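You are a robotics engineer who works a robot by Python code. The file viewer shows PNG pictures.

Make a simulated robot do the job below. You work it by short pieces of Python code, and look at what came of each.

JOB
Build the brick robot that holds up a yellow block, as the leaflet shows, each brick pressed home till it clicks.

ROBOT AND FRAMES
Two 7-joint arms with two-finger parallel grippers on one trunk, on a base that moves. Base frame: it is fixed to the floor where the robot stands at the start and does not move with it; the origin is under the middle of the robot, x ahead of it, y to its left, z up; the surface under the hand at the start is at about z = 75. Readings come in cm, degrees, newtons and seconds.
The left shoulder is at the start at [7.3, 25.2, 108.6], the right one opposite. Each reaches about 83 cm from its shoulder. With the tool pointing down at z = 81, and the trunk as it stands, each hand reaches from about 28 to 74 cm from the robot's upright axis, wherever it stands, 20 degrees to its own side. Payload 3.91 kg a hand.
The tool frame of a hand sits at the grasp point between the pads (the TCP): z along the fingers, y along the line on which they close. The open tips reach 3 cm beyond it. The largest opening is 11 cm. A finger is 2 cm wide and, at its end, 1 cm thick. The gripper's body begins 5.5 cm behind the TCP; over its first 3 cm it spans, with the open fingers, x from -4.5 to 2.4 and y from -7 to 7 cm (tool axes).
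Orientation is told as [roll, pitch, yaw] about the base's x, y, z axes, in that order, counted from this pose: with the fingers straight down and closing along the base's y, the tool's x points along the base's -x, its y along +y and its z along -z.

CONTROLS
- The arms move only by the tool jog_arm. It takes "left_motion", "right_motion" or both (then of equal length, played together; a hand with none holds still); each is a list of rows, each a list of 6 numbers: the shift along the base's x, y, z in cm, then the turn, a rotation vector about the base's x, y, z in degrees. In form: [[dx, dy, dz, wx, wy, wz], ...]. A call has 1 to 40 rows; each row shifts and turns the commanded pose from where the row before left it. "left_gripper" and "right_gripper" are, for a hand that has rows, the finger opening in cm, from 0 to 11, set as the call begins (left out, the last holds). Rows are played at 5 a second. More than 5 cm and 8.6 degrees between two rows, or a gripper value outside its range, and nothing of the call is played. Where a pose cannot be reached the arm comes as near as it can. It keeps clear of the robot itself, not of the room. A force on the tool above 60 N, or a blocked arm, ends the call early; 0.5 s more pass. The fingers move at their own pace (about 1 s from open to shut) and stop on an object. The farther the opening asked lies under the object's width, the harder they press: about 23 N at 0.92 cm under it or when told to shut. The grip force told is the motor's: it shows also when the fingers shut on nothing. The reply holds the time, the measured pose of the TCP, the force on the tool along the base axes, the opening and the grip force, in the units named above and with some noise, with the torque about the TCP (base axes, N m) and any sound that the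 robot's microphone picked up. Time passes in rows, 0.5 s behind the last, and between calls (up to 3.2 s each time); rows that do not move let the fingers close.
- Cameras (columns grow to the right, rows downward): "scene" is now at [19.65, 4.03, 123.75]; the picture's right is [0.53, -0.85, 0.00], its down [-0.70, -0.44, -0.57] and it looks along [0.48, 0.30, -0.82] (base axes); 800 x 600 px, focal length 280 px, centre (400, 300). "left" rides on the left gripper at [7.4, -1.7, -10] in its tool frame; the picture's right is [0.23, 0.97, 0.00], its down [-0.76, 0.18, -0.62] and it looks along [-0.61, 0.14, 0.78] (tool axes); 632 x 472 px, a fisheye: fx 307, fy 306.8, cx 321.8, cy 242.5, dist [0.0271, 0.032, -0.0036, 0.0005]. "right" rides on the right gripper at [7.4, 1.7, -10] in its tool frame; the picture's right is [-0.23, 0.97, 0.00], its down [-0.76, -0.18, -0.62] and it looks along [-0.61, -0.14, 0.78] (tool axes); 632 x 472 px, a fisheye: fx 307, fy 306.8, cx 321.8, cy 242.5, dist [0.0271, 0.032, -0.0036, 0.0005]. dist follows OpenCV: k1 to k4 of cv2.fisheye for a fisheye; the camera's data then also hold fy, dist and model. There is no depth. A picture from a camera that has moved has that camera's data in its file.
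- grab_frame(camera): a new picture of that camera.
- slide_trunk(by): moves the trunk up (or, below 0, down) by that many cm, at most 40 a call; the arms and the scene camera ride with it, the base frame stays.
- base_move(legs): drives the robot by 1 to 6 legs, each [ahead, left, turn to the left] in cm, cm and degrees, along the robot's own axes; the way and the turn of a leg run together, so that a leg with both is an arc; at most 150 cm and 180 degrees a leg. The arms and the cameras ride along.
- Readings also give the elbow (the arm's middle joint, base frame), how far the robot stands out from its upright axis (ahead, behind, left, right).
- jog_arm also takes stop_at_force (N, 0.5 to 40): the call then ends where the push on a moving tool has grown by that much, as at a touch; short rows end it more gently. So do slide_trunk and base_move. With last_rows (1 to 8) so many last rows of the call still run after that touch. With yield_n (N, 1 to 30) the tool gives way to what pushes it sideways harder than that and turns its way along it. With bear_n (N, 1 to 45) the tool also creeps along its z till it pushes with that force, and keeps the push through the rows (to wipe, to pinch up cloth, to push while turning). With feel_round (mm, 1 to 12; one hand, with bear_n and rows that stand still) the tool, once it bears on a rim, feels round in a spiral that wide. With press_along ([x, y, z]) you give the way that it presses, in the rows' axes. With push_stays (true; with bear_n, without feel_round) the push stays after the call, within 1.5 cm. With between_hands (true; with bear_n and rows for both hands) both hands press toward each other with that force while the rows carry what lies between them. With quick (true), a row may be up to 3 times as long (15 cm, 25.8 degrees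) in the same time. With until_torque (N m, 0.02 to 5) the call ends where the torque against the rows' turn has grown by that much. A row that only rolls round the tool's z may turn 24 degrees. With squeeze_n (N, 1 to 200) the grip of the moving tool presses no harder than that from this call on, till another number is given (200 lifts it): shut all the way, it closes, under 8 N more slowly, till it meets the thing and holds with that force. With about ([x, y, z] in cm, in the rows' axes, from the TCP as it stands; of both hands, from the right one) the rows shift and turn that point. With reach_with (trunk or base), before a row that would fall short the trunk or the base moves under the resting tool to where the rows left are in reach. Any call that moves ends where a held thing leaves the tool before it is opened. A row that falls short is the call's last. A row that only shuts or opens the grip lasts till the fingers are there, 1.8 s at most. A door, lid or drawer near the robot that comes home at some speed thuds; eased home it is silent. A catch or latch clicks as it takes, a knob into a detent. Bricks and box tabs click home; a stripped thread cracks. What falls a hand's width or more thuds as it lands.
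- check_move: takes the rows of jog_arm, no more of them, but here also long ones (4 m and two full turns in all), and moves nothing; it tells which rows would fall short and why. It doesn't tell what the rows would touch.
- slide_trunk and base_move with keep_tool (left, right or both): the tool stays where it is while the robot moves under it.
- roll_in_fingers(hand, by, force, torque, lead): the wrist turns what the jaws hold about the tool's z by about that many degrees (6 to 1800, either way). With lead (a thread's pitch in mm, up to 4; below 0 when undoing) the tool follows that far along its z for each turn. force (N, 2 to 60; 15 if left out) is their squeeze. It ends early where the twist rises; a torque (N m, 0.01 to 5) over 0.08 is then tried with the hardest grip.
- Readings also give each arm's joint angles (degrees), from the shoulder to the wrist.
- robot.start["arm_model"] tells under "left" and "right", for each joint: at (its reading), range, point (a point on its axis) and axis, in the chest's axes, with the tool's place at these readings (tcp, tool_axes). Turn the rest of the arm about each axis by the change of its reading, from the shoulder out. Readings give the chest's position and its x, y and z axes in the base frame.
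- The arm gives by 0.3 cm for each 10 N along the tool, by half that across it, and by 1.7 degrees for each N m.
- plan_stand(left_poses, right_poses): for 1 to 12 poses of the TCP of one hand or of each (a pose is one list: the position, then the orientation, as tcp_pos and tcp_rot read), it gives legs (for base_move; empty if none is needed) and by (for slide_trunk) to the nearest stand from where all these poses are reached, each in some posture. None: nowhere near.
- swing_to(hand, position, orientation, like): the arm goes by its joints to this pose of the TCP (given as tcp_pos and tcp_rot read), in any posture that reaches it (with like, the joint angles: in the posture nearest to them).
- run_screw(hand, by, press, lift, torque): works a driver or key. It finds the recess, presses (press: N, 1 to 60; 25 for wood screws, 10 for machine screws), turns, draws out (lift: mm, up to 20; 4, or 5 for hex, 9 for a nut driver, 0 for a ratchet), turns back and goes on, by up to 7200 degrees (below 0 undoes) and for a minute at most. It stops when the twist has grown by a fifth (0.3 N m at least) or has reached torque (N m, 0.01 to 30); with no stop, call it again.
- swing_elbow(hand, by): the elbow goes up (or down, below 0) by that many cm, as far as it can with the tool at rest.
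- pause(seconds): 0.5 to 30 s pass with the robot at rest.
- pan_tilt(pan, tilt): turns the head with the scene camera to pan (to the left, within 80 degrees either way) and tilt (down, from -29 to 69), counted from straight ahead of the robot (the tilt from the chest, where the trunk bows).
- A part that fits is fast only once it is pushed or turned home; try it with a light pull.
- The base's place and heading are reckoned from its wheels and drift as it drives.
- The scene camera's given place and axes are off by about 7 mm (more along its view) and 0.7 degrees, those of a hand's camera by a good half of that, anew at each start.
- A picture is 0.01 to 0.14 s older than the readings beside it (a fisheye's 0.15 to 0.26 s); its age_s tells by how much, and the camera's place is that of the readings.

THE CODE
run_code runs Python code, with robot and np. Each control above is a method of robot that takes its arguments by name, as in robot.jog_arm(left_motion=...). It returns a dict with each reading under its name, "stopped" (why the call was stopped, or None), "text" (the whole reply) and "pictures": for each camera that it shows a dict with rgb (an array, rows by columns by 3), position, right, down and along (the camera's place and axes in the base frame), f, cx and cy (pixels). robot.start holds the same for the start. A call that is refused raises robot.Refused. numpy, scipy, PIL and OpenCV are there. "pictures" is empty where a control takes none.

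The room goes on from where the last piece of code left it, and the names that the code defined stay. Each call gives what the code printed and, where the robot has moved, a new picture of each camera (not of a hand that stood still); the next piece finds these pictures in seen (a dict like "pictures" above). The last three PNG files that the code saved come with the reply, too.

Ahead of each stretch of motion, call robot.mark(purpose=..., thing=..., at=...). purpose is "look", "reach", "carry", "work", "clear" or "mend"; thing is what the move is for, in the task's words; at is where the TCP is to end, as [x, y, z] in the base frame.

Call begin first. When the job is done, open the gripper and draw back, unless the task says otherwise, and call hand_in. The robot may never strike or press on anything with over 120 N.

Request:
begin()

```text
The code runs in /workdir/runs/start0.
time: 0.0
left_tcp_pos: [40.16, 45.95, 96.48]
left_tcp_rot: [0.1, 0.0, 0.1]
left_ft_force: [0.6, -0.8, 0.3]
left_torque: [-0.02, 0.02, -0.03]
left_finger_gap: 10.99
left_grip_force: 0.1
left_joint angles: [17.2, 99.8, 19.3, 115.0, 101.0, -90.9, 28.0]
left_elbow: [11.73, 57.74, 114.47]
right_tcp_pos: [43.15, 2.7, 107.33]
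right_tcp_rot: [0.0, 0.0, -0.1]
right_ft_force: [-0.2, -0.2, 0.1]
right_torque: [0.02, 0.02, 0.01]
right_finger_gap: 11.01
right_grip_force: 0.0
right_joint angles: [132.5, 6.8, -72.8, 92.3, -77.0, 107.7, -90.7]
right_elbow: [39.95, -26.34, 116.49]
trunk travel left (down, up): [-35.0, 16.4]
robot x, y, heading: [0.22, -0.02, -0.0]
stands out: [48.7, 30.6, 65.0, 32.6]
chest position: [5.62, 0.06, 109.61]
chest axes: [[0.8595, 0.0, -0.5112], [0.0, 1.0, 0.0], [0.5112, 0.0, 0.8595]]
head pan, tilt: [32.0, 55.5]
at 0 s; pictures: scene, right, left
```

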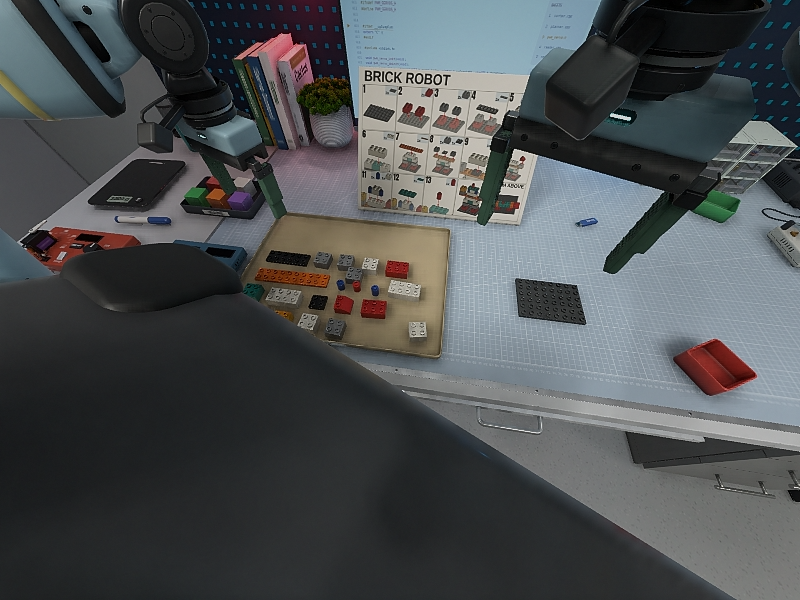

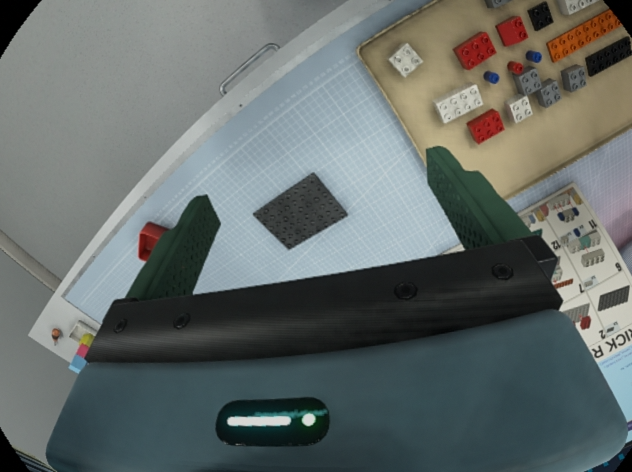

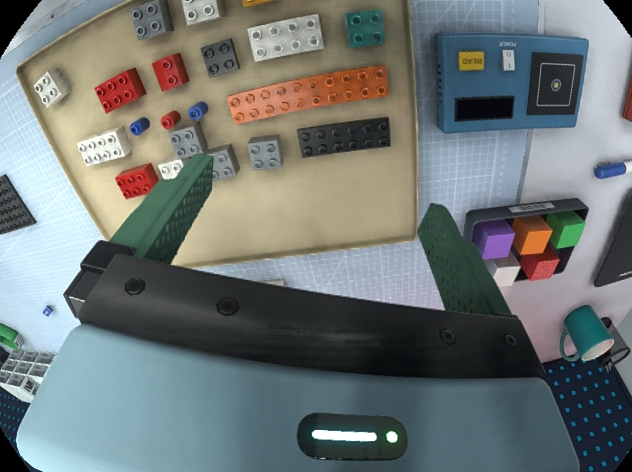

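```python
from PIL import Image
import cv2, json, os
print(robot.start.keys())
for k,v in robot.start['pictures'].items():
    print(k,{a:(b if a!='rgb' else b.shape) for a,b in v.items()})
print(robot.start['arm_model'])
def crop(p,box,s,name):
    rgb = p['rgb'] if isinstance(p,dict) else p
    im=Image.fromarray(rgb).crop(box); im=im.resize((int(im.width*s),int(im.height*s)),Image.LANCZOS); im.save(name)
P=robot.start['pictures']
crop(P['scene'],(350,55,550,235),6,'a.png')
crop(P['scene'],(225,200,465,365),5,'b.png')
print([m for m in dir(robot) if not m.startswith('_')])
```

```text
dict_keys(['stopped', 'text', 'time', 'left_tcp_pos', 'left_tcp_rot', 'left_ft_force', 'left_torque', 'left_finger_gap', 'left_grip_force', 'left_joint angles', 'left_elbow', 'right_tcp_pos', 'right_tcp_rot', 'right_ft_force', 'right_torque', 'right_finger_gap', 'right_grip_force', 'right_joint angles', 'right_elbow', 'trunk travel left (down, up)', 'robot x, y, heading', 'stands out', 'chest position', 'chest axes', 'head pan, tilt', 'pictures', 'arm_model'])
scene {'position': array([ 19.65,   4.03, 123.75]), 'right': array([ 0.5292, -0.8485,  0.    ]), 'down': array([-0.6995, -0.4362, -0.5661]), 'along': array([ 0.4803,  0.2996, -0.8243]), 'f': 280.3, 'cx': 400.0, 'cy': 300.0, 'age_s': 0.042, 'rgb': (600, 800, 3)}
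right {'position': array([ 35.66,   4.44, 117.15]), 'right': array([0.2269, 0.974 , 0.0012]), 'down': array([ 0.7609, -0.178 ,  0.6239]), 'along': array([ 0.6079, -0.1407, -0.7815]), 'f': 307.0, 'cx': 321.8, 'cy': 242.5, 'fy': 306.8, 'dist': array([ 0.0271,  0.032 , -0.0036,  0.0005]), 'model': 'fisheye', 'age_s': 0.213, 'rgb': (472, 632, 3)}
left {'position': array([ 32.67,  44.34, 106.51]), 'right': array([-2.275e-01,  9.738e-01,  2.000e-04]), 'down': array([0.7608, 0.1776, 0.6242]), 'along': array([ 0.6078,  0.1422, -0.7813]), 'f': 307.0, 'cx': 321.8, 'cy': 242.5, 'fy': 306.8, 'dist': array([ 0.0271,  0.032 , -0.0036,  0.0005]), 'model': 'fisheye', 'age_s': 0.227, 'rgb': (472, 632, 3)}
{'left': {'at': [17.2, 99.84, 19.32, 115.05, 101.01, -90.95, 27.99], 'range': [[-66.0, 170.0], [-23.0, 147.0], [-147.0, 147.0], [2.0, 144.0], [-164.0, 164.0], [-115.0, 115.0], [-172.0, 172.0]], 'point': [[2.0, 18.2, 0.0], [2.0, 25.2, 0.0], [1.5, 35.04, 1.63], [2.73, 57.82, 7.2], [11.0, 55.82, 12.98], [26.68, 46.04, 22.71], [29.49, 46.04, 17.98]], 'axis': [[0.0, -1.0, 0.0], [0.9553, 0.0, 0.2958], [0.0505, -0.9853, -0.1633], [0.591, 0.1613, -0.7904], [-0.7507, 0.4684, -0.4658], [-0.4025, -0.8835, -0.2397], [-0.5114, -0.0002, 0.8594]], 'slides': [False, False, False, False, False, False, False], 'tcp': [36.4, 46.04, 6.38], 'tool_axes': [[-0.8594, -0.001, -0.5114], [-0.001, 1.0, -0.0004], [0.5114, 0.0002, -0.8594]]}, 'right': {'at': [132.49, 6.8, -72.83, 92.3, -77.01, 107.67, -90.71], 'range': [[-66.0, 170.0], [-23.0, 147.0], [-147.0, 147.0], [2.0, 144.0], [-164.0, 164.0], [-115.0, 115.0], [-172.0, 172.0]], 'point': [[2.0, -18.2, 0.0], [2.0, -25.2, 0.0], [9.31, -26.38, 6.7], [26.02, -26.3, 23.2], [26.77, -17.17, 27.87], [23.74, 2.73, 33.45], [26.55, 2.73, 28.72]], 'axis': [[0.0, -1.0, 0.0],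 [0.6754, 0.0, -0.7374], [0.7323, -0.1185, 0.6706], [-0.6711, -0.2932, 0.681], [-0.1453, 0.9527, 0.267], [-0.8593, 0.0123, -0.5114], [0.5114, 0.0002, -0.8593]], 'slides': [False, False, False, False, False, False, False], 'tcp': [33.46, 2.73, 17.12], 'tool_axes': [[-0.8593, -0.0001, -0.5114], [-0.0002, 1.0, 0.0001], [0.5114, 0.0002, -0.8593]]}}
['Refused', 'start']
at 0 s; pictures: a.png, b.png
```

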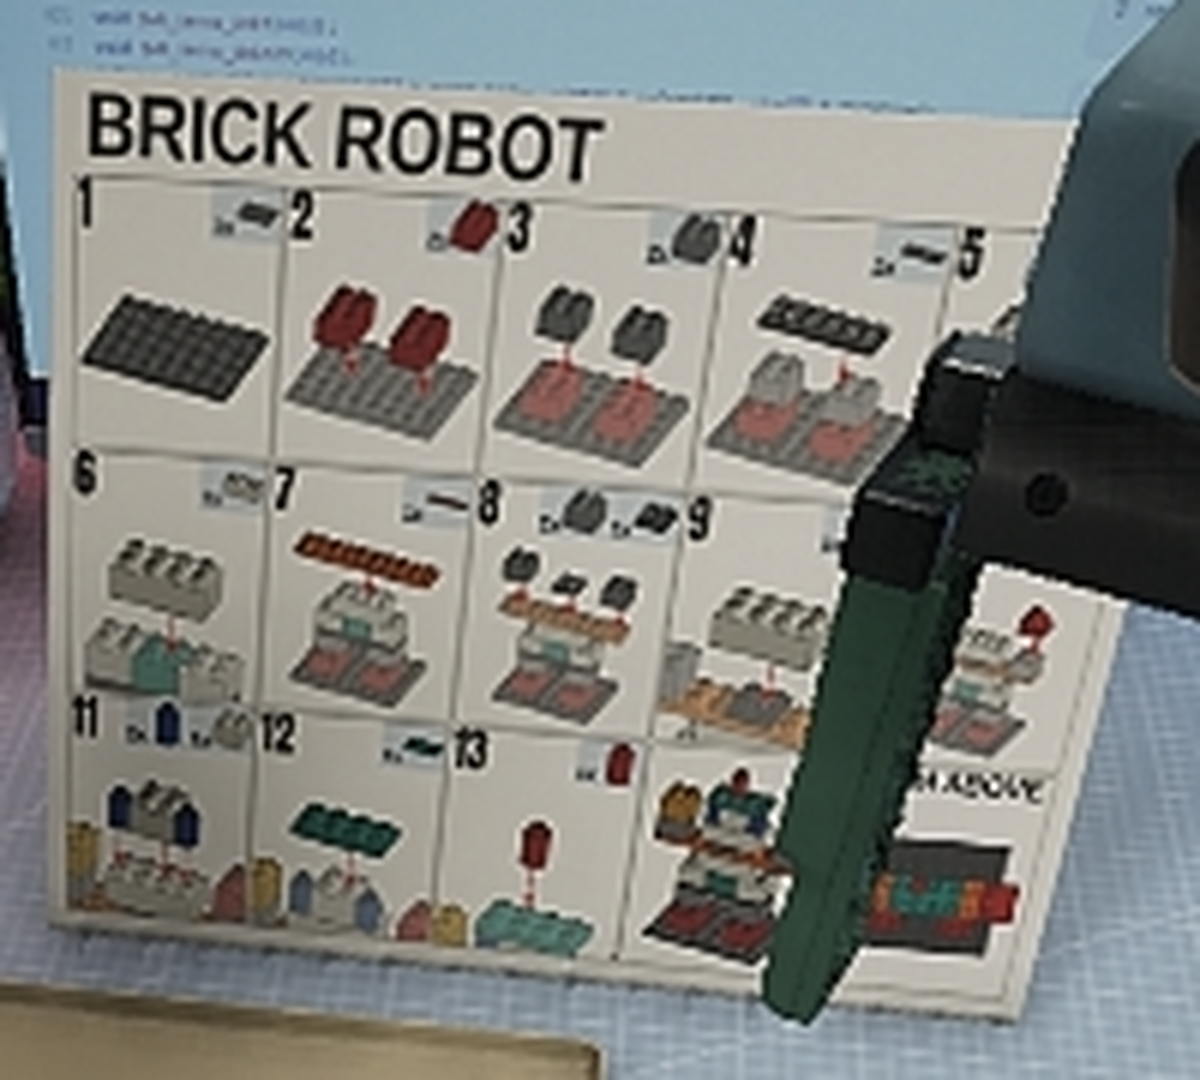

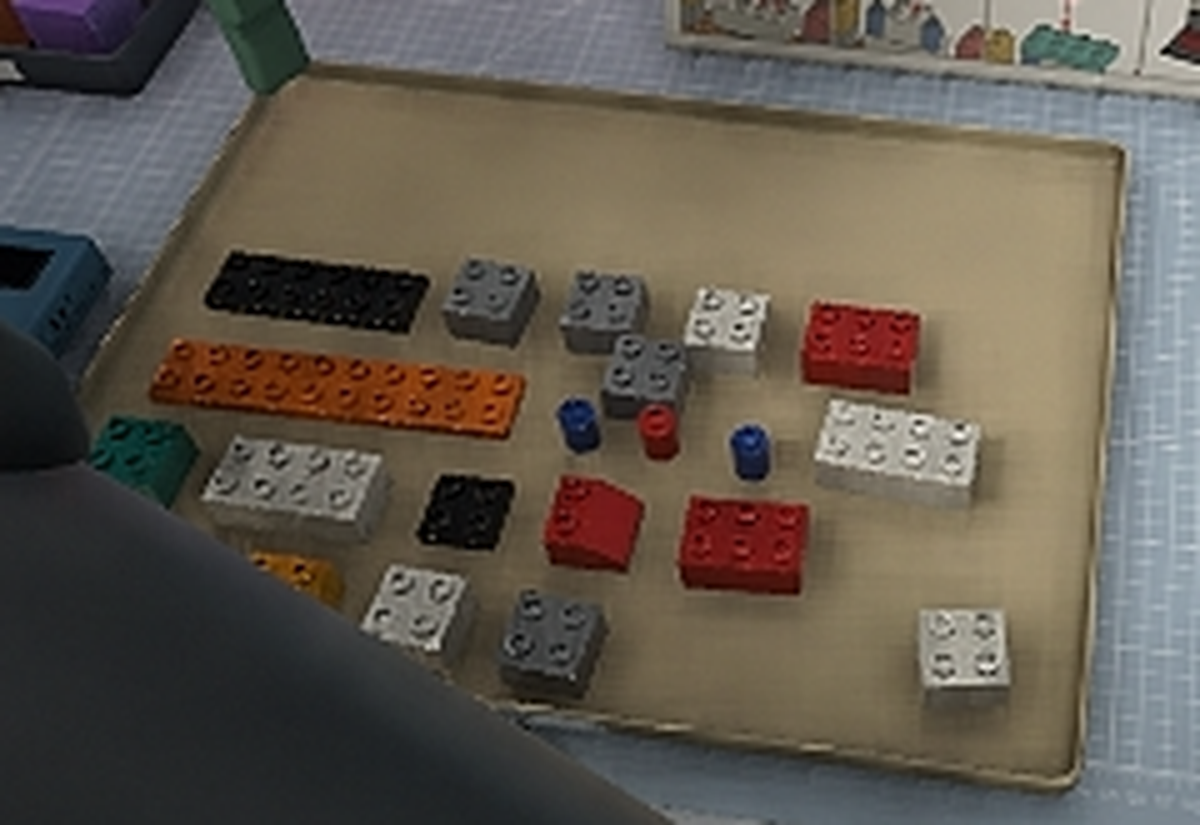

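```python
from scipy.spatial.transform import Rotation as Rot
from PIL import ImageDraw
np.set_printoptions(precision=3,suppress=True,linewidth=160)
R0=np.diag([-1.,1,-1])
def rot2R(rpy): return Rot.from_euler('xyz',rpy,degrees=True).as_matrix()@R0
def R2rot(R): return Rot.from_matrix(R@R0.T).as_euler('xyz',degrees=True)
def camR(p): return np.array([p['right'],p['down'],p['along']]).T
def proj_c(p,Xc):
    Xc=np.asarray(Xc,float)
    if p.get('model')=='fisheye':
        r=np.hypot(Xc[...,0],Xc[...,1]); th=np.arctan2(r,Xc[...,2]); k=p['dist']
        td=th*(1+k[0]*th**2+k[1]*th**4+k[2]*th**6+k[3]*th**8); s=td/np.maximum(r,1e-9)
        return np.stack([p['f']*Xc[...,0]*s+p['cx'],p['fy']*Xc[...,1]*s+p['cy']],-1)
    z=np.maximum(Xc[...,2],1e-6)
    return np.stack([p['f']*Xc[...,0]/z+p['cx'],p['f']*Xc[...,1]/z+p['cy']],-1)
def proj(p,X): return proj_c(p,(np.asarray(X,float)-p['position'])@camR(p))
def ray_c(p,uv):
    uv=np.asarray(uv,float)
    if p.get('model')=='fisheye':
        x=(uv[...,0]-p['cx'])/p['f']; y=(uv[...,1]-p['cy'])/p['fy']; td=np.hypot(x,y); th=td.copy(); k=p['dist']
        for i in range(12):
            th=th-(th*(1+k[0]*th**2+k[1]*th**4+k[2]*th**6+k[3]*th**8)-td)/(1+3*k[0]*th**2+5*k[1]*th**4+7*k[2]*th**6+9*k[3]*th**8)
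        s=np.sin(th)/np.maximum(td,1e-9); return np.stack([x*s,y*s,np.cos(th)],-1)
    d=np.stack([(uv[...,0]-p['cx'])/p['f'],(uv[...,1]-p['cy'])/p['f'],np.ones(uv.shape[:-1])],-1); return d/np.linalg.norm(d,axis=-1,keepdims=True)
def ray(p,uv): return ray_c(p,uv)@camR(p).T
def onz(p,uv,z):
    d=ray(p,uv); t=(z-p['position'][2])/d[...,2]; return p['position']+d*t[...,None]
def warp(p,O,ex,ey,w,h,s,interp=cv2.INTER_CUBIC):
    # picture of plane: O = top-left, ex to the right, ey downward, s px/cm
    a,b=np.meshgrid((np.arange(int(w*s))+.5)/s,(np.arange(int(h*s))+.5)/s)
    X=np.asarray(O)+a[...,None]*np.asarray(ex)+b[...,None]*np.asarray(ey)
    uv=proj(p,X).astype(np.float32)
    return cv2.remap(p['rgb'],uv[...,0],uv[...,1],interp)
def top(p,x0,x1,y0,y1,z,s,name=None,grid=5):
    im=Image.fromarray(warp(p,[x1,y1,z],[0,-1,0],[-1,0,0],y1-y0,x1-x0,s)); d=ImageDraw.Draw(im)
    if grid:
        for x in np.arange(np.ceil(x0/grid)*grid,x1,grid):
            d.text((2,(x1-x)*s),'%g'%x,fill=(255,255,0))
            for y in np.arange(np.ceil(y0/grid)*grid,y1,grid):
                u,v=(y1-y)*s,(x1-x)*s; d.line([u-3,v,u+3,v],fill=(255,0,255)); d.line([u,v-3,u,v+3],fill=(255,0,255))
        for y in np.arange(np.ceil(y0/grid)*grid,y1,grid): d.text(((y1-y)*s,2),'%g'%y,fill=(255,255,0))
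    if name: im.save(name)
    return im
top(P['scene'],15,100,-50,80,75,9,'a.png',10)
top(P['left'],25,65,10,65,76.9,22,'b.png')
top(P['right'],25,80,-20,55,75.6,16,'c.png')
print(onz(P['scene'],[[358,209],[519,224],[400,375],[780,430]],75))
```

```text
[[ 67.455  47.288  75.   ]
 [ 84.666   8.219  75.   ]
 [ 34.295  13.167  75.   ]
 [ 58.822 -43.202  75.   ]]
at 0 s; pictures: a.png, b.png, c.png
```

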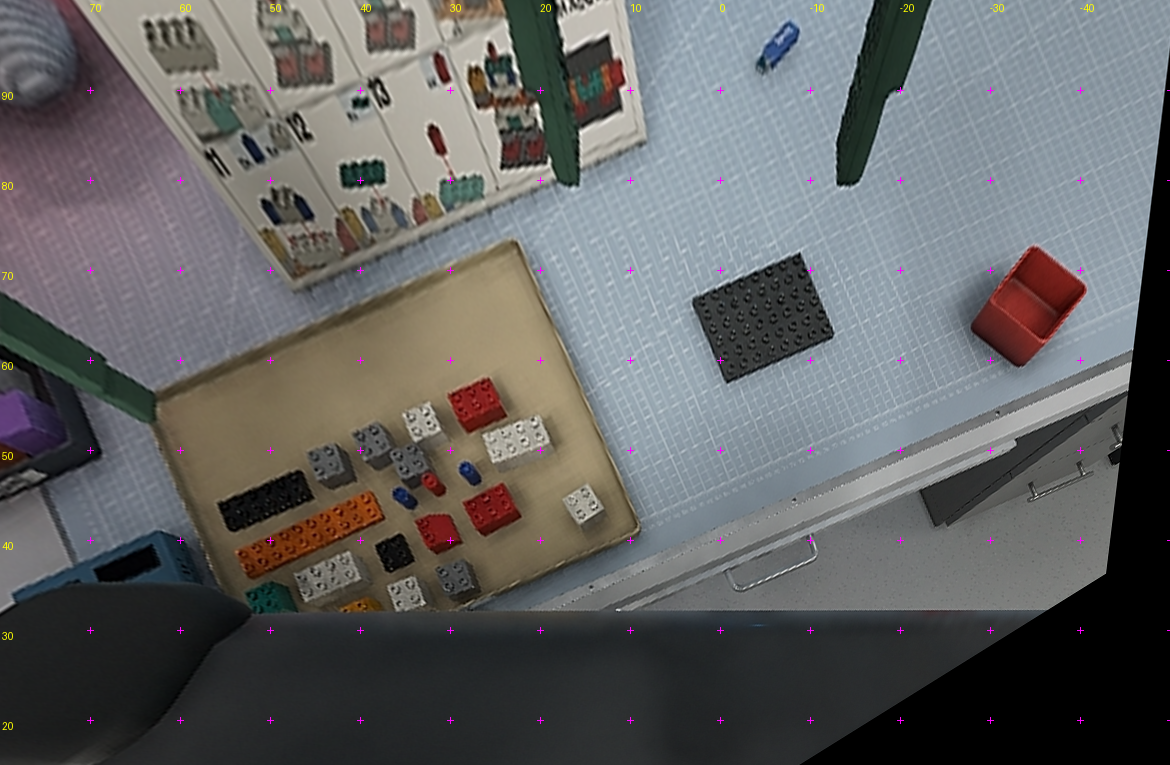

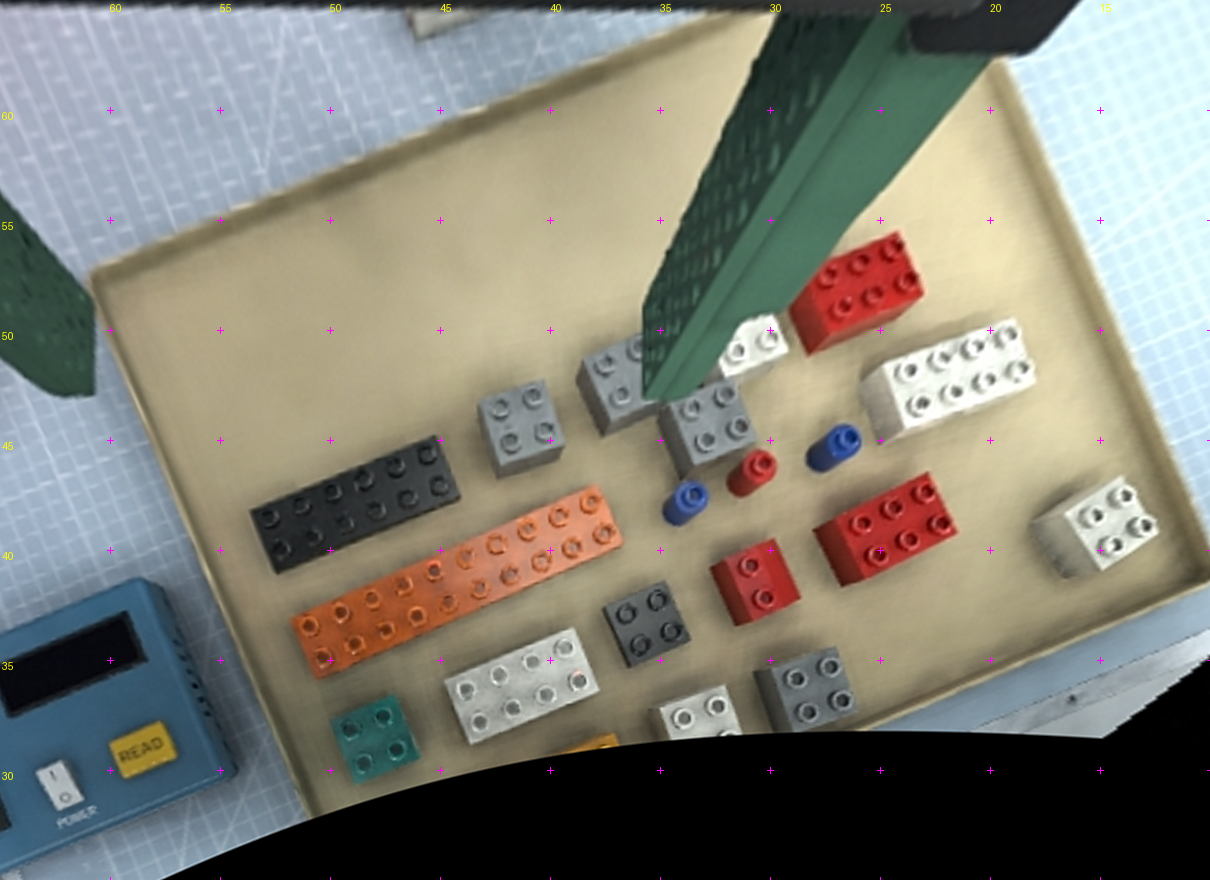

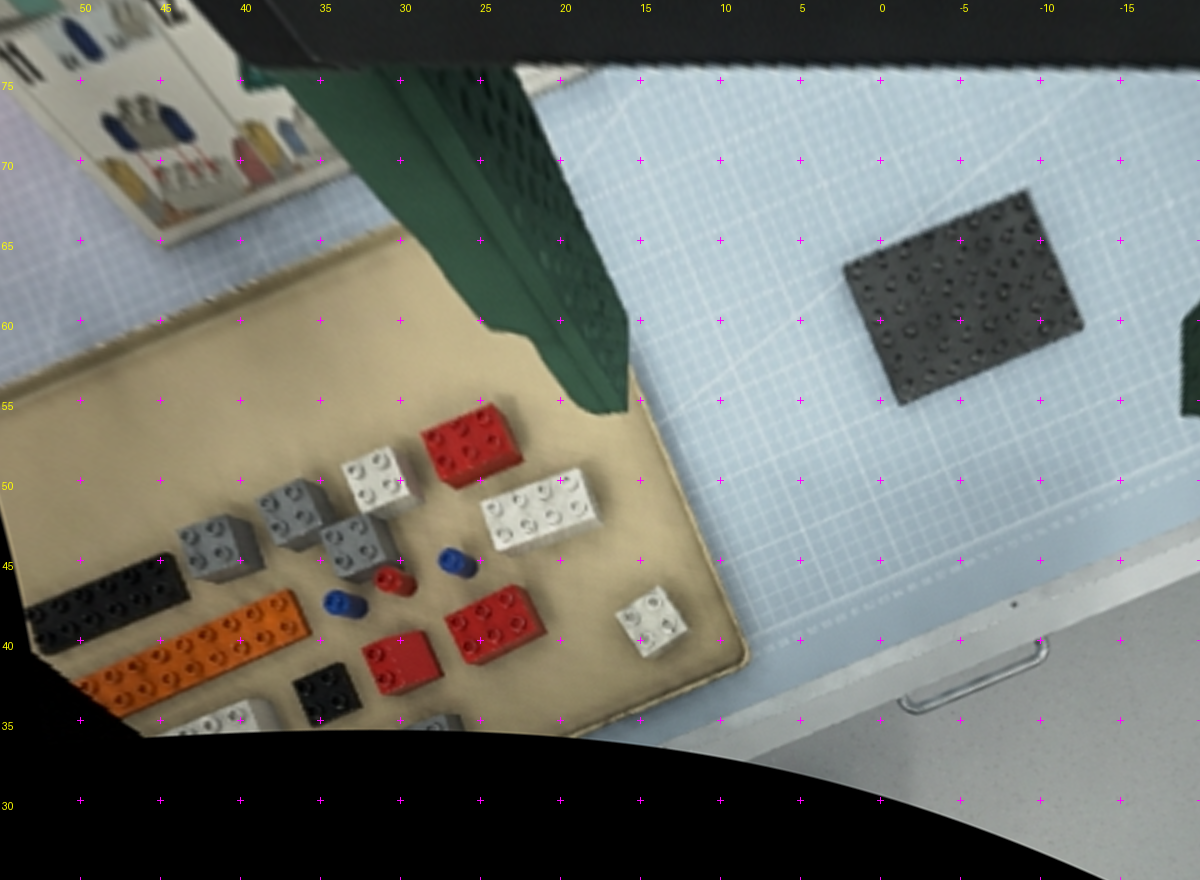

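```python
for i in range(4):
    r=robot.grab_frame(camera='left')
    p=r['pictures']['left']
    print(r.keys() if i==0 else '', p['position'],p['right'],p['along'],r.get('left_tcp_pos'),r.get('left_tcp_rot'))
print(r['text'])
def avg(cam,n=6):
    ps=[robot.grab_frame(camera=cam)['pictures'][cam] for i in range(n)]
    p=dict(ps[-1]); p['rgb']=np.clip(np.mean([q['rgb'].astype(float) for q in ps],0)+.5,0,255).astype(np.uint8)
    for k in ('position','right','down','along'): p[k]=np.mean([q[k] for q in ps],0)
    return p
S0=avg('scene',8); L0=avg('left',8); Rr0=avg('right',8)
r=robot.check_move(left_motion=[[62-40.16,-5-45.95,80-96.48,0,0,-66.5]]); print(r['text'])
top(S0,-20,130,-130,60,0,5,'a.png',20)
crop(S0,(350,55,550,235),6,'b.png')
crop(Rr0,(440,170,632,420),5,'c.png')
```

```text
dict_keys(['stopped', 'text', 'taken', 'pictures']) [ 32.67  44.34 106.51] [-0.228  0.974  0.   ] [ 0.608  0.142 -0.781] None None
 [ 32.67  44.34 106.51] [-0.228  0.974  0.   ] [ 0.608  0.142 -0.781] None None
 [ 32.67  44.34 106.51] [-0.228  0.974  0.   ] [ 0.608  0.142 -0.781] None None
 [ 32.67  44.34 106.51] [-0.228  0.974  0.   ] [ 0.608  0.142 -0.781] None None
taken
left hand would fall short: row 1 (row 1: joint 1, 2 at its end (1 is at the shoulder); short by 22.7 cm and 26.0 degrees; no clear posture reaches the last pose from here; it does with the base 10.0 cm ahead and 0.0 to the left; it does with the tool turned by [-5.0, -14.0, 0.0] degrees about the base axes; with reach_with the robot looks for a place from which the rows are in reach)
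at 0 s; pictures: scene, a.png, b.png, c.png
```

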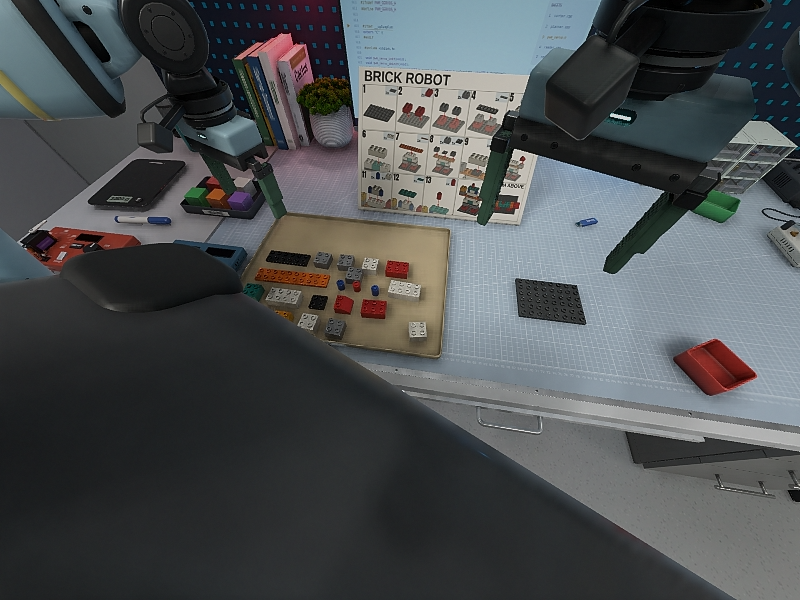

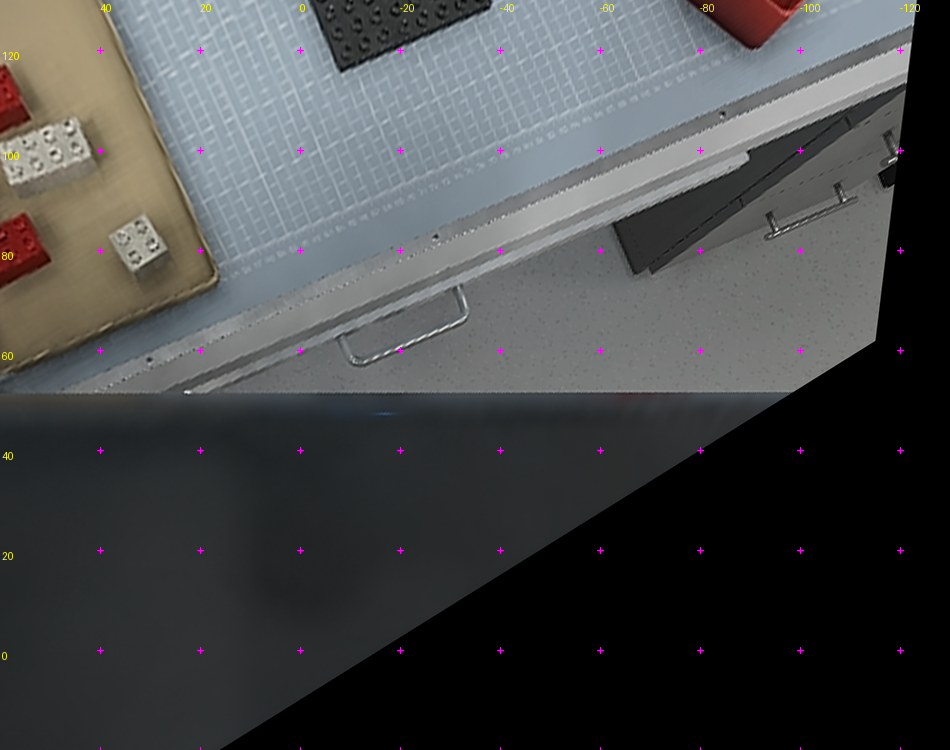

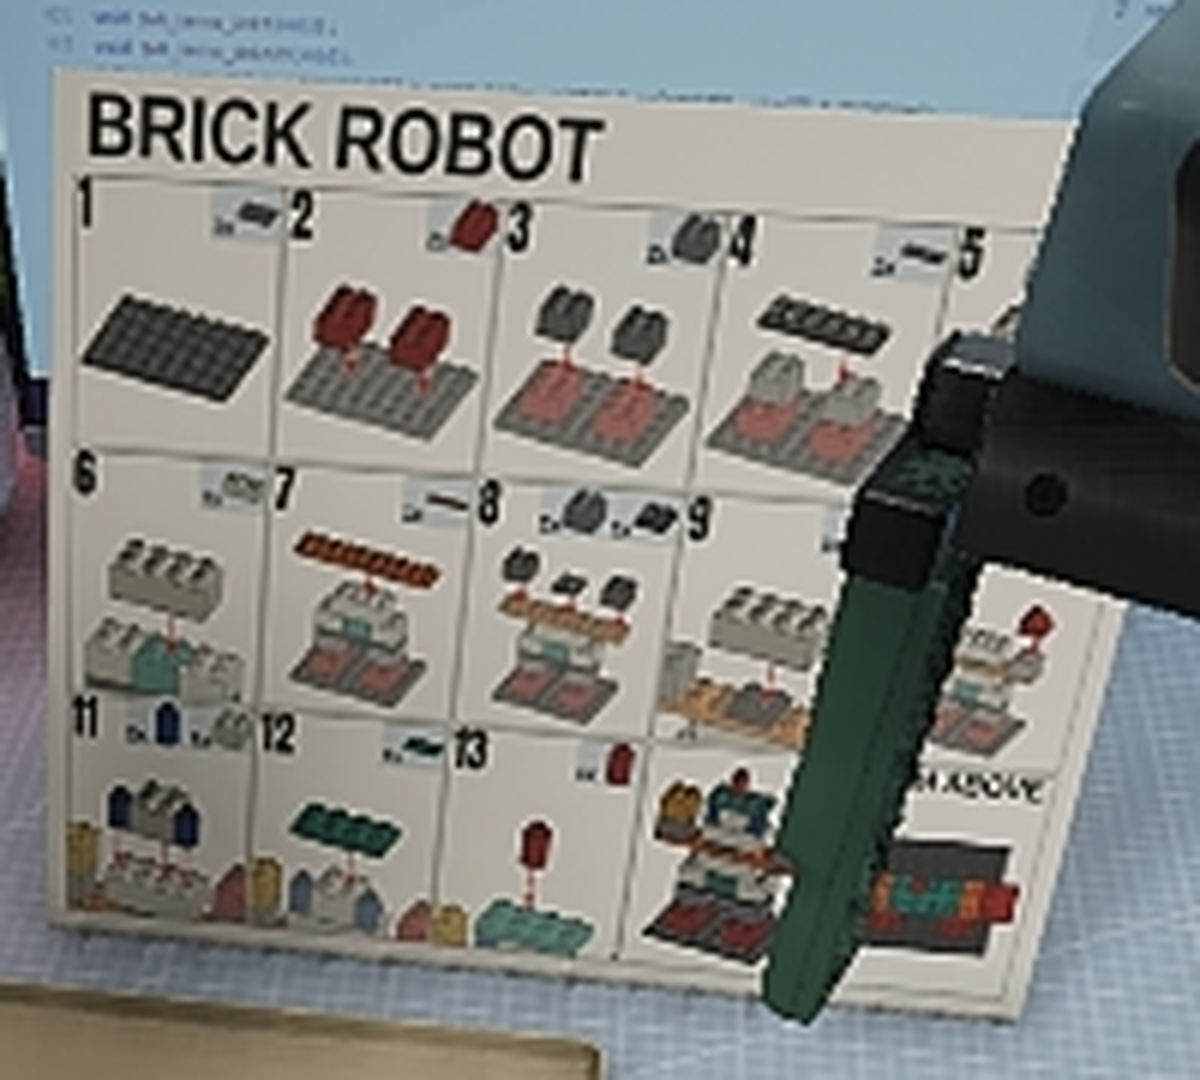

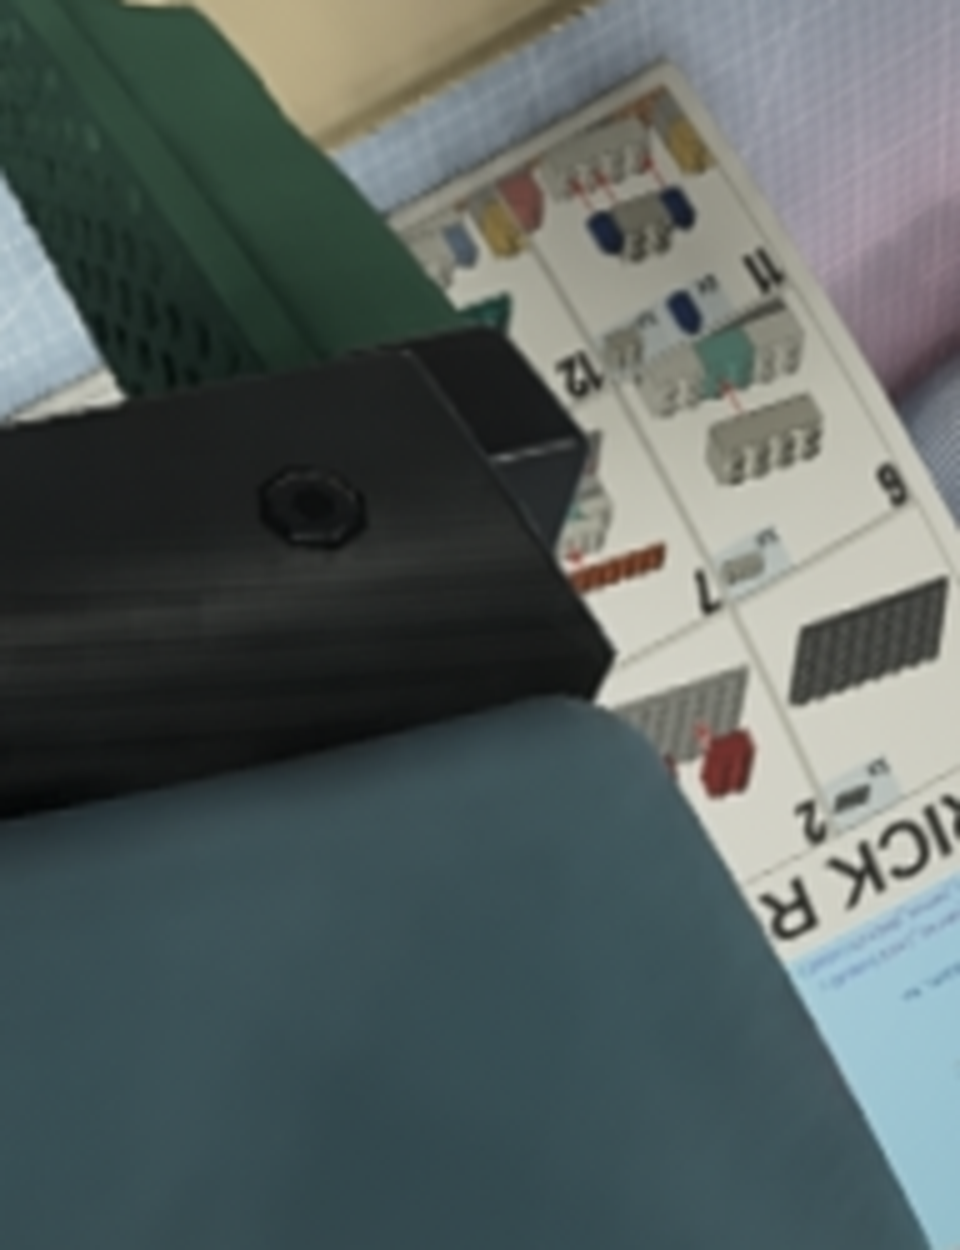

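```python
from scipy.optimize import least_squares
AM=robot.start['arm_model']
def fk(side,q):
    m=AM[side]; R=np.eye(3); t=np.zeros(3); pts=[]
    for i in range(7):
        a=np.array(m['axis'][i]); a/=np.linalg.norm(a); p=np.array(m['point'][i]); pts.append(R@p+t)
        Ri=Rot.from_rotvec(a*np.radians(q[i]-m['at'][i])).as_matrix()
        t=t+R@(p-Ri@p); R=R@Ri
    return R@np.array(m['tcp'])+t, R@np.array(m['tool_axes']).T, pts
CH_p=np.array([5.62,0,109.61]); CH_R=np.array(robot.start['chest axes']).T
AL=23.5
def Rz(a): return Rot.from_euler('z',a,degrees=True).as_matrix()
def T2B(X): return np.asarray(X,float)@Rz(AL).T
def B2T(X): return np.asarray(X,float)@Rz(AL)
def ik(side,pos,R,stand,q0=None,dz=0):
    # pos,R in table frame; stand=(u,v,heading rel. table)
    Rb=Rz(stand[2]); pc=CH_R.T@(Rb.T@(np.array(pos)-[stand[0],stand[1],dz])-CH_p); Rc=CH_R.T@Rb.T@R
    m=AM[side]; lo,hi=np.array(m['range']).T; q0=np.array(m['at'] if q0 is None else q0)
    def f(q):
        p,Rr,_=fk(side,q); return np.r_[p-pc,30*Rot.from_matrix(Rr@Rc.T).as_rotvec(),0.02*((q-(lo+hi)/2)/((hi-lo)/2))**3]
    s=least_squares(f,np.clip(q0,lo+1,hi-1),bounds=(lo,hi)); q=s.x
    return q,np.linalg.norm(s.fun[:6]),np.min(np.minimum(q-lo,hi-q))
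pts={'plateR':([55,-36,79],-90),'plateTop':([55,-29,100],-90),'plateRtop':([55,-36,94],-90),'plate0':([55,-33,79],0),'redA':([58.3,2.8,78.5],-90),'teal':([48,31.5,78.5],-90),'near':([43,30,78.5],-90),'near2':([43.5,-3,78.5],-90),'blk':([58,28,78.5],-90)}
for stand in [(0,-24,0),(4,-24,0),(4,-28,0),(6,-20,-10),(6,-24,-10)]:
    print(stand)
    for k,(p,y) in pts.items():
        q,e,mg=ik('left',p,Rz(y)@R0,stand); print('  ',k,q.round(0),round(e,2),round(mg))
print(B2T(onz(S0,[[358,209],[519,224],[400,375],[780,430],[478,425],[541,433]],75)))
```

```text
(0, -24, 0)
   plateR [-66. 147.  83. 108.  79. -62. -13.] 21.87 0
   plateTop [-47. 147.  90. 106. 100. -78. -17.] 15.93 0
   plateRtop [-55. 147.  90. 110.  92. -70. -13.] 21.26 0
   plate0 [-66. 147.  83. 107.  79. -63.  76.] 19.44 0
   redA [-52. 143.  59.  82. 100. -64. -48.] 0.0 4
   teal [-31. 114.  28.  83. 108. -57. -85.] 0.0 33
   near [-17. 106.  17.  96.  99. -58. -77.] 0.0 41
   near2 [-46. 138.  53. 118.  85. -61. -16.] 0.0 9
   blk [-49. 129.  45.  60. 116. -63. -89.] 0.0 17
(4, -24, 0)
   plateR [-66. 147.  82. 112.  78. -62.  -9.] 20.85 0
   plateTop [-46. 147.  90. 110. 101. -78. -12.] 14.76 0
   plateRtop [-55. 147.  90. 113.  92. -71.  -9.] 20.25 0
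   plate0 [-66. 147.  82. 111.  79. -64.  80.] 18.36 0
   redA [-49. 139.  55.  93.  97. -62. -42.] 0.0 8
   teal [-20. 107.  20.  92. 102. -58. -81.] 0.0 40
   near [  8.  98.  -3. 104.  91. -63. -75.] 0.0 40
   near2 [-45. 136.  50. 126.  81. -60.  -9.] 0.0 11
   blk [-42. 123.  39.  73. 112. -59. -84.] 0.0 24
(4, -28, 0)
   plateR [-66. 147.  82. 111.  79. -65. -10.] 17.54 0
   plateTop [-46. 147.  90. 108. 102. -82. -14.] 11.56 0
   plateRtop [-54. 147.  90. 112.  93. -74. -10.] 16.96 0
   plate0 [-66. 147.  82. 110.  79. -67.  79.] 15.08 0
   redA [-46. 136.  51.  93.  99. -60. -47.] 0.0 11
   teal [ 83.  82. -66.  85.  86. -76. -88.] 0.0 39
   near [  0.  88.  14.  97.  86. -73. -83.] 0.0 42
   near2 [-40. 131.  44. 127.  81. -58. -15.] 0.0 16
   blk [-44. 123.  39.  66. 116. -60. -92.] 0.0 22
(6, -20, -10)
   plateR [-66. 147.  82. 111.  79. -65.  -1.] 16.93 0
   plateTop [-46. 147.  90. 110. 102. -82.  -3.] 10.72 0
   plateRtop [-54. 147.  90. 112.  93. -75.  -1.] 16.35 0
   plate0 [-66. 147.  82. 110.  79. -67.  89.] 14.39 0
   redA [-39. 129.  43. 109.  93. -57. -28.] 0.0 18
   teal [-22.  72.  44. 107.  76. -84. -76.] 0.0 31
   near [-28.  63.  51. 118.  73. -87. -74.] 0.0 26
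   near2 [-41. 131.  43. 137.  73. -59.   8.] 0.0 7
   blk [ 79.  83. -63.  93.  85. -76. -71.] 0.0 39
(6, -24, -10)
   plateR [-66. 147.  82. 110.  79. -68.  -1.] 13.54 0
   plateTop [-45. 147.  90. 109. 103. -86.  -4.] 7.39 0
   plateRtop [-54. 147.  90. 111.  94. -78.  -1.] 12.97 0
   plate0 [-66. 147.  82. 110.  79. -70.  88.] 11.01 0
   redA [-35. 125.  38. 109.  94. -56. -34.] 0.0 22
   teal [-22.  71.  46. 101.  77. -84. -83.] 0.0 31
   near [-29.  62.  53. 111.  74. -87. -82.] 0.0 28
   near2 [-34. 124.  34. 139.  72. -57.   1.] 0.0 5
   blk [ 76.  85. -60.  87.  87. -75. -78.] 0.0 40
[[ 80.716  16.468  75.   ]
 [ 80.921 -26.223  75.   ]
 [ 36.701  -1.6    75.   ]
 [ 36.716 -63.074  75.   ]
 [ 30.366 -15.278  75.   ]
 [ 30.643 -25.185  75.   ]]
at 0 s; pictures: none, as the robot has not moved
```

```python
q0=[100,30,-60,90,77,-90,0]
for stand in [(0,-24,0),(4,-24,0),(4,-28,0),(6,-32,0),(6,-24,-10)]:
    print(stand)
    for k,(p,y) in pts.items():
        q,e,mg=ik('left',p,Rz(y)@R0,stand,q0); el=CH_R@fk('left',q)[2][3]+CH_p; print('  ',k,q.round(0),round(e,2),round(mg),el.round(0))
def tp(p,y): return list(np.round(T2B(p),1))+[0,0,AL+y]
r=robot.plan_stand(left_poses=[tp(*v) for v in pts.values()]); print(r)
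```

```text
(0, -24, 0)
   plateR [108. -16. -90.  45.  79. -84. -29.] 0.0 7 [ 38.  13. 102.]
   plateTop [134.  -1. -91.  64. 102. -94. -24.] 0.0 21 [ 40.  22. 116.]
   plateRtop [126. -14. -91.  50.  95. -92. -26.] 0.0 9 [ 39.  14. 112.]
   plate0 [109.  -9. -91.  55.  80. -84.  64.] 0.0 14 [ 39.  17. 102.]
   redA [108.  41. -89.  82.  81. -81. -48.] 0.0 34 [ 34.  45. 103.]
   teal [ 93.  75. -73.  83.  84. -78. -82.] 0.0 37 [ 18.  57. 104.]
   near [ 81.  83. -65.  96.  84. -76. -77.] 0.0 39 [ 13.  58. 105.]
   near2 [107.  49. -94. 118.  75. -82. -20.] 0.0 26 [ 30.  49. 103.]
   blk [103.  56. -80.  60.  84. -81. -86.] 0.0 34 [ 28.  51. 103.]
(4, -24, 0)
   plateR [109. -11. -93.  60.  80. -84. -18.] 0.0 12 [ 39.  16. 102.]
   plateTop [135.   2. -91.  76. 104. -93. -16.] 0.0 22 [ 40.  24. 117.]
   plateRtop [128. -10. -92.  64.  97. -90. -17.] 0.0 13 [ 39.  17. 112.]
   plate0 [110.  -5. -94.  68.  81. -83.  74.] 0.0 18 [ 40.  19. 102.]
   redA [107.  46. -90.  93.  80. -81. -42.] 0.0 34 [ 32.  47. 103.]
   teal [ 84.  82. -67.  92.  84. -77. -80.] 0.0 38 [ 14.  58. 105.]
   near [ 38.  90. -27. 104.  85. -71. -75.] 0.0 40 [ 10.  58. 108.]
   near2 [105.  52. -94. 126.  73. -83. -14.] 0.0 18 [ 29.  50. 102.]
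   blk [100.  64. -79.  73.  84. -80. -81.] 0.0 35 [ 24.  54. 103.]
(4, -28, 0)
   plateR [110.  -3. -94.  70.  81. -83. -16.] 0.0 20 [ 40.  20. 102.]
   plateTop [135.   9. -91.  83. 104. -93. -16.] 0.0 22 [ 40.  28. 117.]
   plateRtop [128.  -2. -92.  73.  98. -90. -15.] 0.0 21 [ 40.  21. 113.]
   plate0 [111.   2. -95.  76.  81. -82.  75.] 0.0 25 [ 40.  24. 102.]
   redA [106.  51. -88.  93.  80. -81. -48.] 0.0 34 [ 30.  49. 103.]
   teal [ 83.  82. -66.  85.  86. -76. -88.] 0.0 39 [ 14.  58. 105.]
   near [ 13.  96.  -8.  97.  93. -64. -83.] 0.0 47 [ 11.  58. 111.]
   near2 [103.  59. -91. 127.  72. -82. -21.] 0.0 17 [ 26.  52. 102.]
   blk [100.  64. -78.  66.  84. -80. -89.] 0.0 35 [ 24.  54. 103.]
(6, -32, 0)
   plateR [111.   5. -96.  83.  81. -82. -11.] 0.0 28 [ 40.  25. 103.]
   plateTop [136.  17. -91.  93. 104. -92. -14.] 0.0 23 [ 39.  32. 117.]
   plateRtop [129.   6. -93.  86.  99. -88. -11.] 0.0 27 [ 40.  26. 113.]
   plate0 [112.  10. -96.  88.  81. -82.  79.] 0.0 33 [ 40.  28. 103.]
   redA [104.  57. -86.  96.  80. -81. -51.] 0.0 34 [ 27.  52. 103.]
   teal [ 77.  84. -60.  80.  88. -75. -95.] 0.0 40 [ 13.  58. 105.]
   near [ 42.  96. -37.  93.  95. -64. -91.] 0.0 51 [  9.  58. 111.]
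   near2 [ 97.  68. -86. 130.  71. -82. -26.] 0.0 14 [ 21.  55. 103.]
   blk [ 98.  67. -76.  63.  85. -80. -94.] 0.0 35 [ 22.  55. 103.]
(6, -24, -10)
   plateR [111.   6. -96.  81.  82. -82.  -4.] 0.0 29 [ 40.  25. 103.]
   plateTop [136.  18. -91.  94. 104. -92.  -4.] 0.0 23 [ 39.  33. 117.]
   plateRtop [129.   6. -93.  83.  98. -89.  -3.] 0.0 26 [ 40.  26. 113.]
   plate0 [111.  11. -96.  87.  81. -82.  87.] 0.0 33 [ 40.  29. 103.]
   redA [100.  65. -84. 109.  78. -81. -36.] 0.0 34 [ 23.  54. 103.]
   teal [ 62. 104. -63. 101.  97. -57. -82.] 0.0 43 [  6.  58. 114.]
   near [ 66. 111. -73. 111.  95. -51. -78.] 0.0 33 [  3.  57. 117.]
   near2 [ 95.  69. -87. 139.  68. -83.  -9.] 0.0 5 [ 21.  55. 102.]
   blk [ 76.  85. -60.  87.  87. -75. -78.] 0.0 40 [ 12.  58. 106.]
{'stopped': None, 'text': 'legs: [[15.0, -7.5, 0.0], [0.0, 0.0, -15.0]]\nby: 10.0', 'legs': [[15.0, -7.5, 0.0], [0.0, 0.0, -15.0]], 'by': 10.0, 'pictures': {}}
at 0 s; pictures: scene
```

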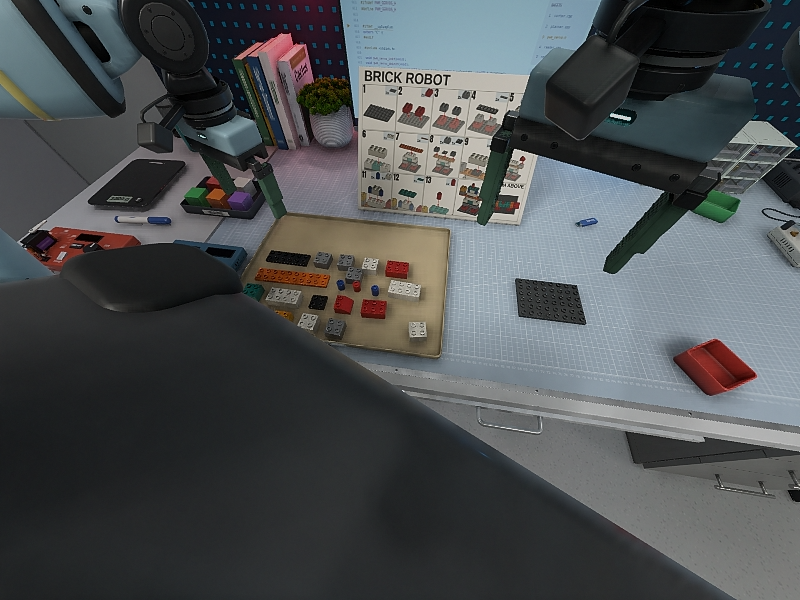

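```python
endL=np.array([13.8,-22.9,0])+Rz(23.5)@np.array([40.16,45.95,96.5])
robot.mark(purpose='reach',thing='base plate and tray of bricks',at=[float(x) for x in endL.round(1)])
r=robot.base_move(legs=[[8.9,-25.4,23.5]])
print(r['text'])
LAST=r
```

```text
time: 2.6
left_tcp_pos: [31.28, 36.19, 96.54]
left_tcp_rot: [0.1, 0.0, 24.1]
left_ft_force: [0.6, -0.7, 0.7]
left_torque: [0.02, -0.02, 0.0]
left_finger_gap: 10.99
left_grip_force: 0.0
left_joint angles: [17.2, 99.8, 19.3, 115.1, 101.0, -90.9, 28.0]
left_elbow: [0.73, 35.39, 114.39]
right_tcp_pos: [51.78, -2.06, 107.16]
right_tcp_rot: [0.1, 0.0, 24.2]
right_ft_force: [-0.2, -0.7, -0.2]
right_torque: [0.03, 0.01, -0.05]
right_finger_gap: 11.01
right_grip_force: 0.0
right_joint angles: [132.5, 6.8, -72.8, 92.3, -77.0, 107.7, -90.7]
right_elbow: [60.68, -29.72, 116.24]
trunk travel left (down, up): [-35.0, 16.4]
robot x, y, heading: [13.24, -22.18, 24.1]
stands out: [48.7, 30.6, 64.8, 32.7]
chest position: [18.74, -19.93, 109.65]
chest axes: [[0.7836, 0.3523, -0.5118], [-0.4094, 0.9124, 0.0013], [0.4674, 0.2085, 0.8591]]
head pan, tilt: [31.9, 55.5]
at 3 s; pictures: scene, right, left
```

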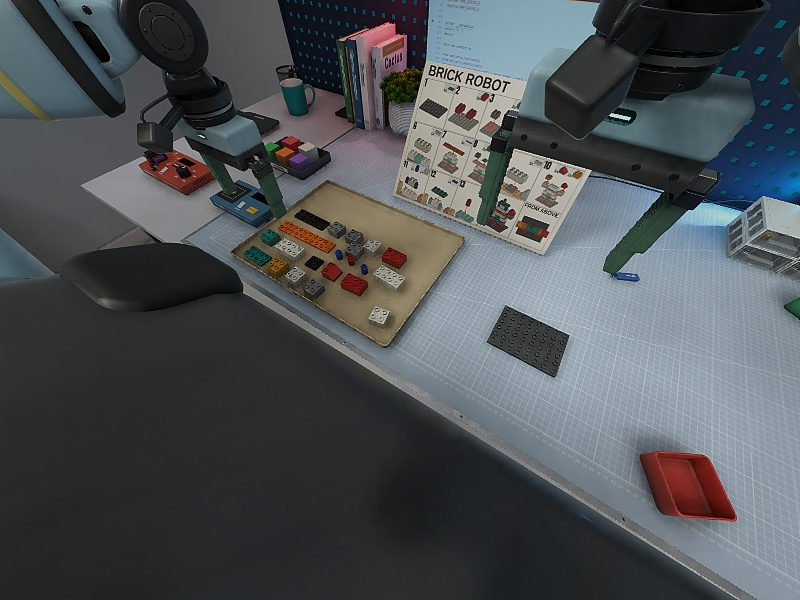

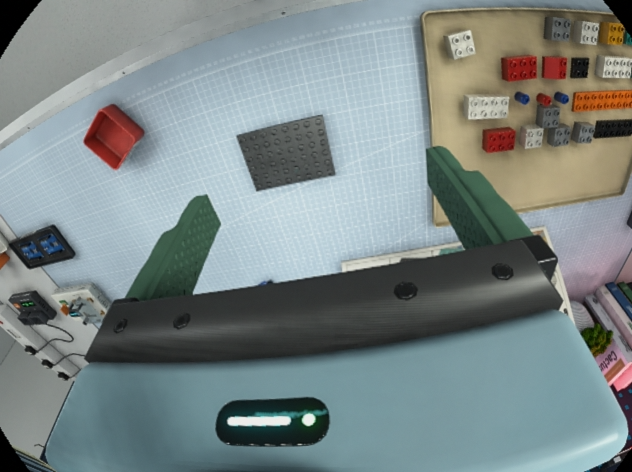

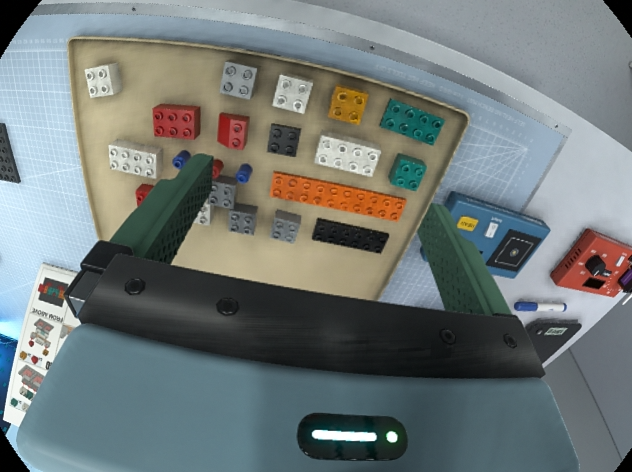

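```python
S1=avg('scene',6); L1=avg('left',6); Rr1=avg('right',6)
def topT(p,u0,u1,v0,v1,z,s,name=None,grid=5):
    im=Image.fromarray(warp(p,T2B([u1,v1,z]),T2B([0,-1,0]),T2B([-1,0,0]),v1-v0,u1-u0,s)); d=ImageDraw.Draw(im)
    if grid:
        for x in np.arange(np.ceil(u0/grid)*grid,u1,grid):
            d.text((2,(u1-x)*s),'%g'%x,fill=(255,255,0))
            for y in np.arange(np.ceil(v0/grid)*grid,v1,grid):
                u,v=(v1-y)*s,(u1-x)*s; d.line([u-3,v,u+3,v],fill=(255,0,255)); d.line([u,v-3,u,v+3],fill=(255,0,255))
        for y in np.arange(np.ceil(v0/grid)*grid,v1,grid): d.text(((v1-y)*s,2),'%g'%y,fill=(255,255,0))
    if name: im.save(name)
    return im
topT(L1,35,68,-10,42,77.0,24,'a.png')
topT(Rr1,35,85,-45,30,75.6,16,'b.png')
crop(S1,(385,50,605,265),5,'c.png')
print(L1['position'],Rr1['position'])
print(B2T(onz(S1,[[394,195],[545,256]],75)))
print(B2T(onz(Rr1,[[343,261],[545,229]],75)))
```

```text
[ 25.19  31.51 106.64] [ 44.29  -3.45 117.05]
[[ 80.96   17.466  75.   ]
 [ 80.439 -25.542  75.   ]]
[[ 76.921 -25.055  75.   ]
 [ 78.108  16.312  75.   ]]
at 3 s; pictures: a.png, b.png, c.png
```

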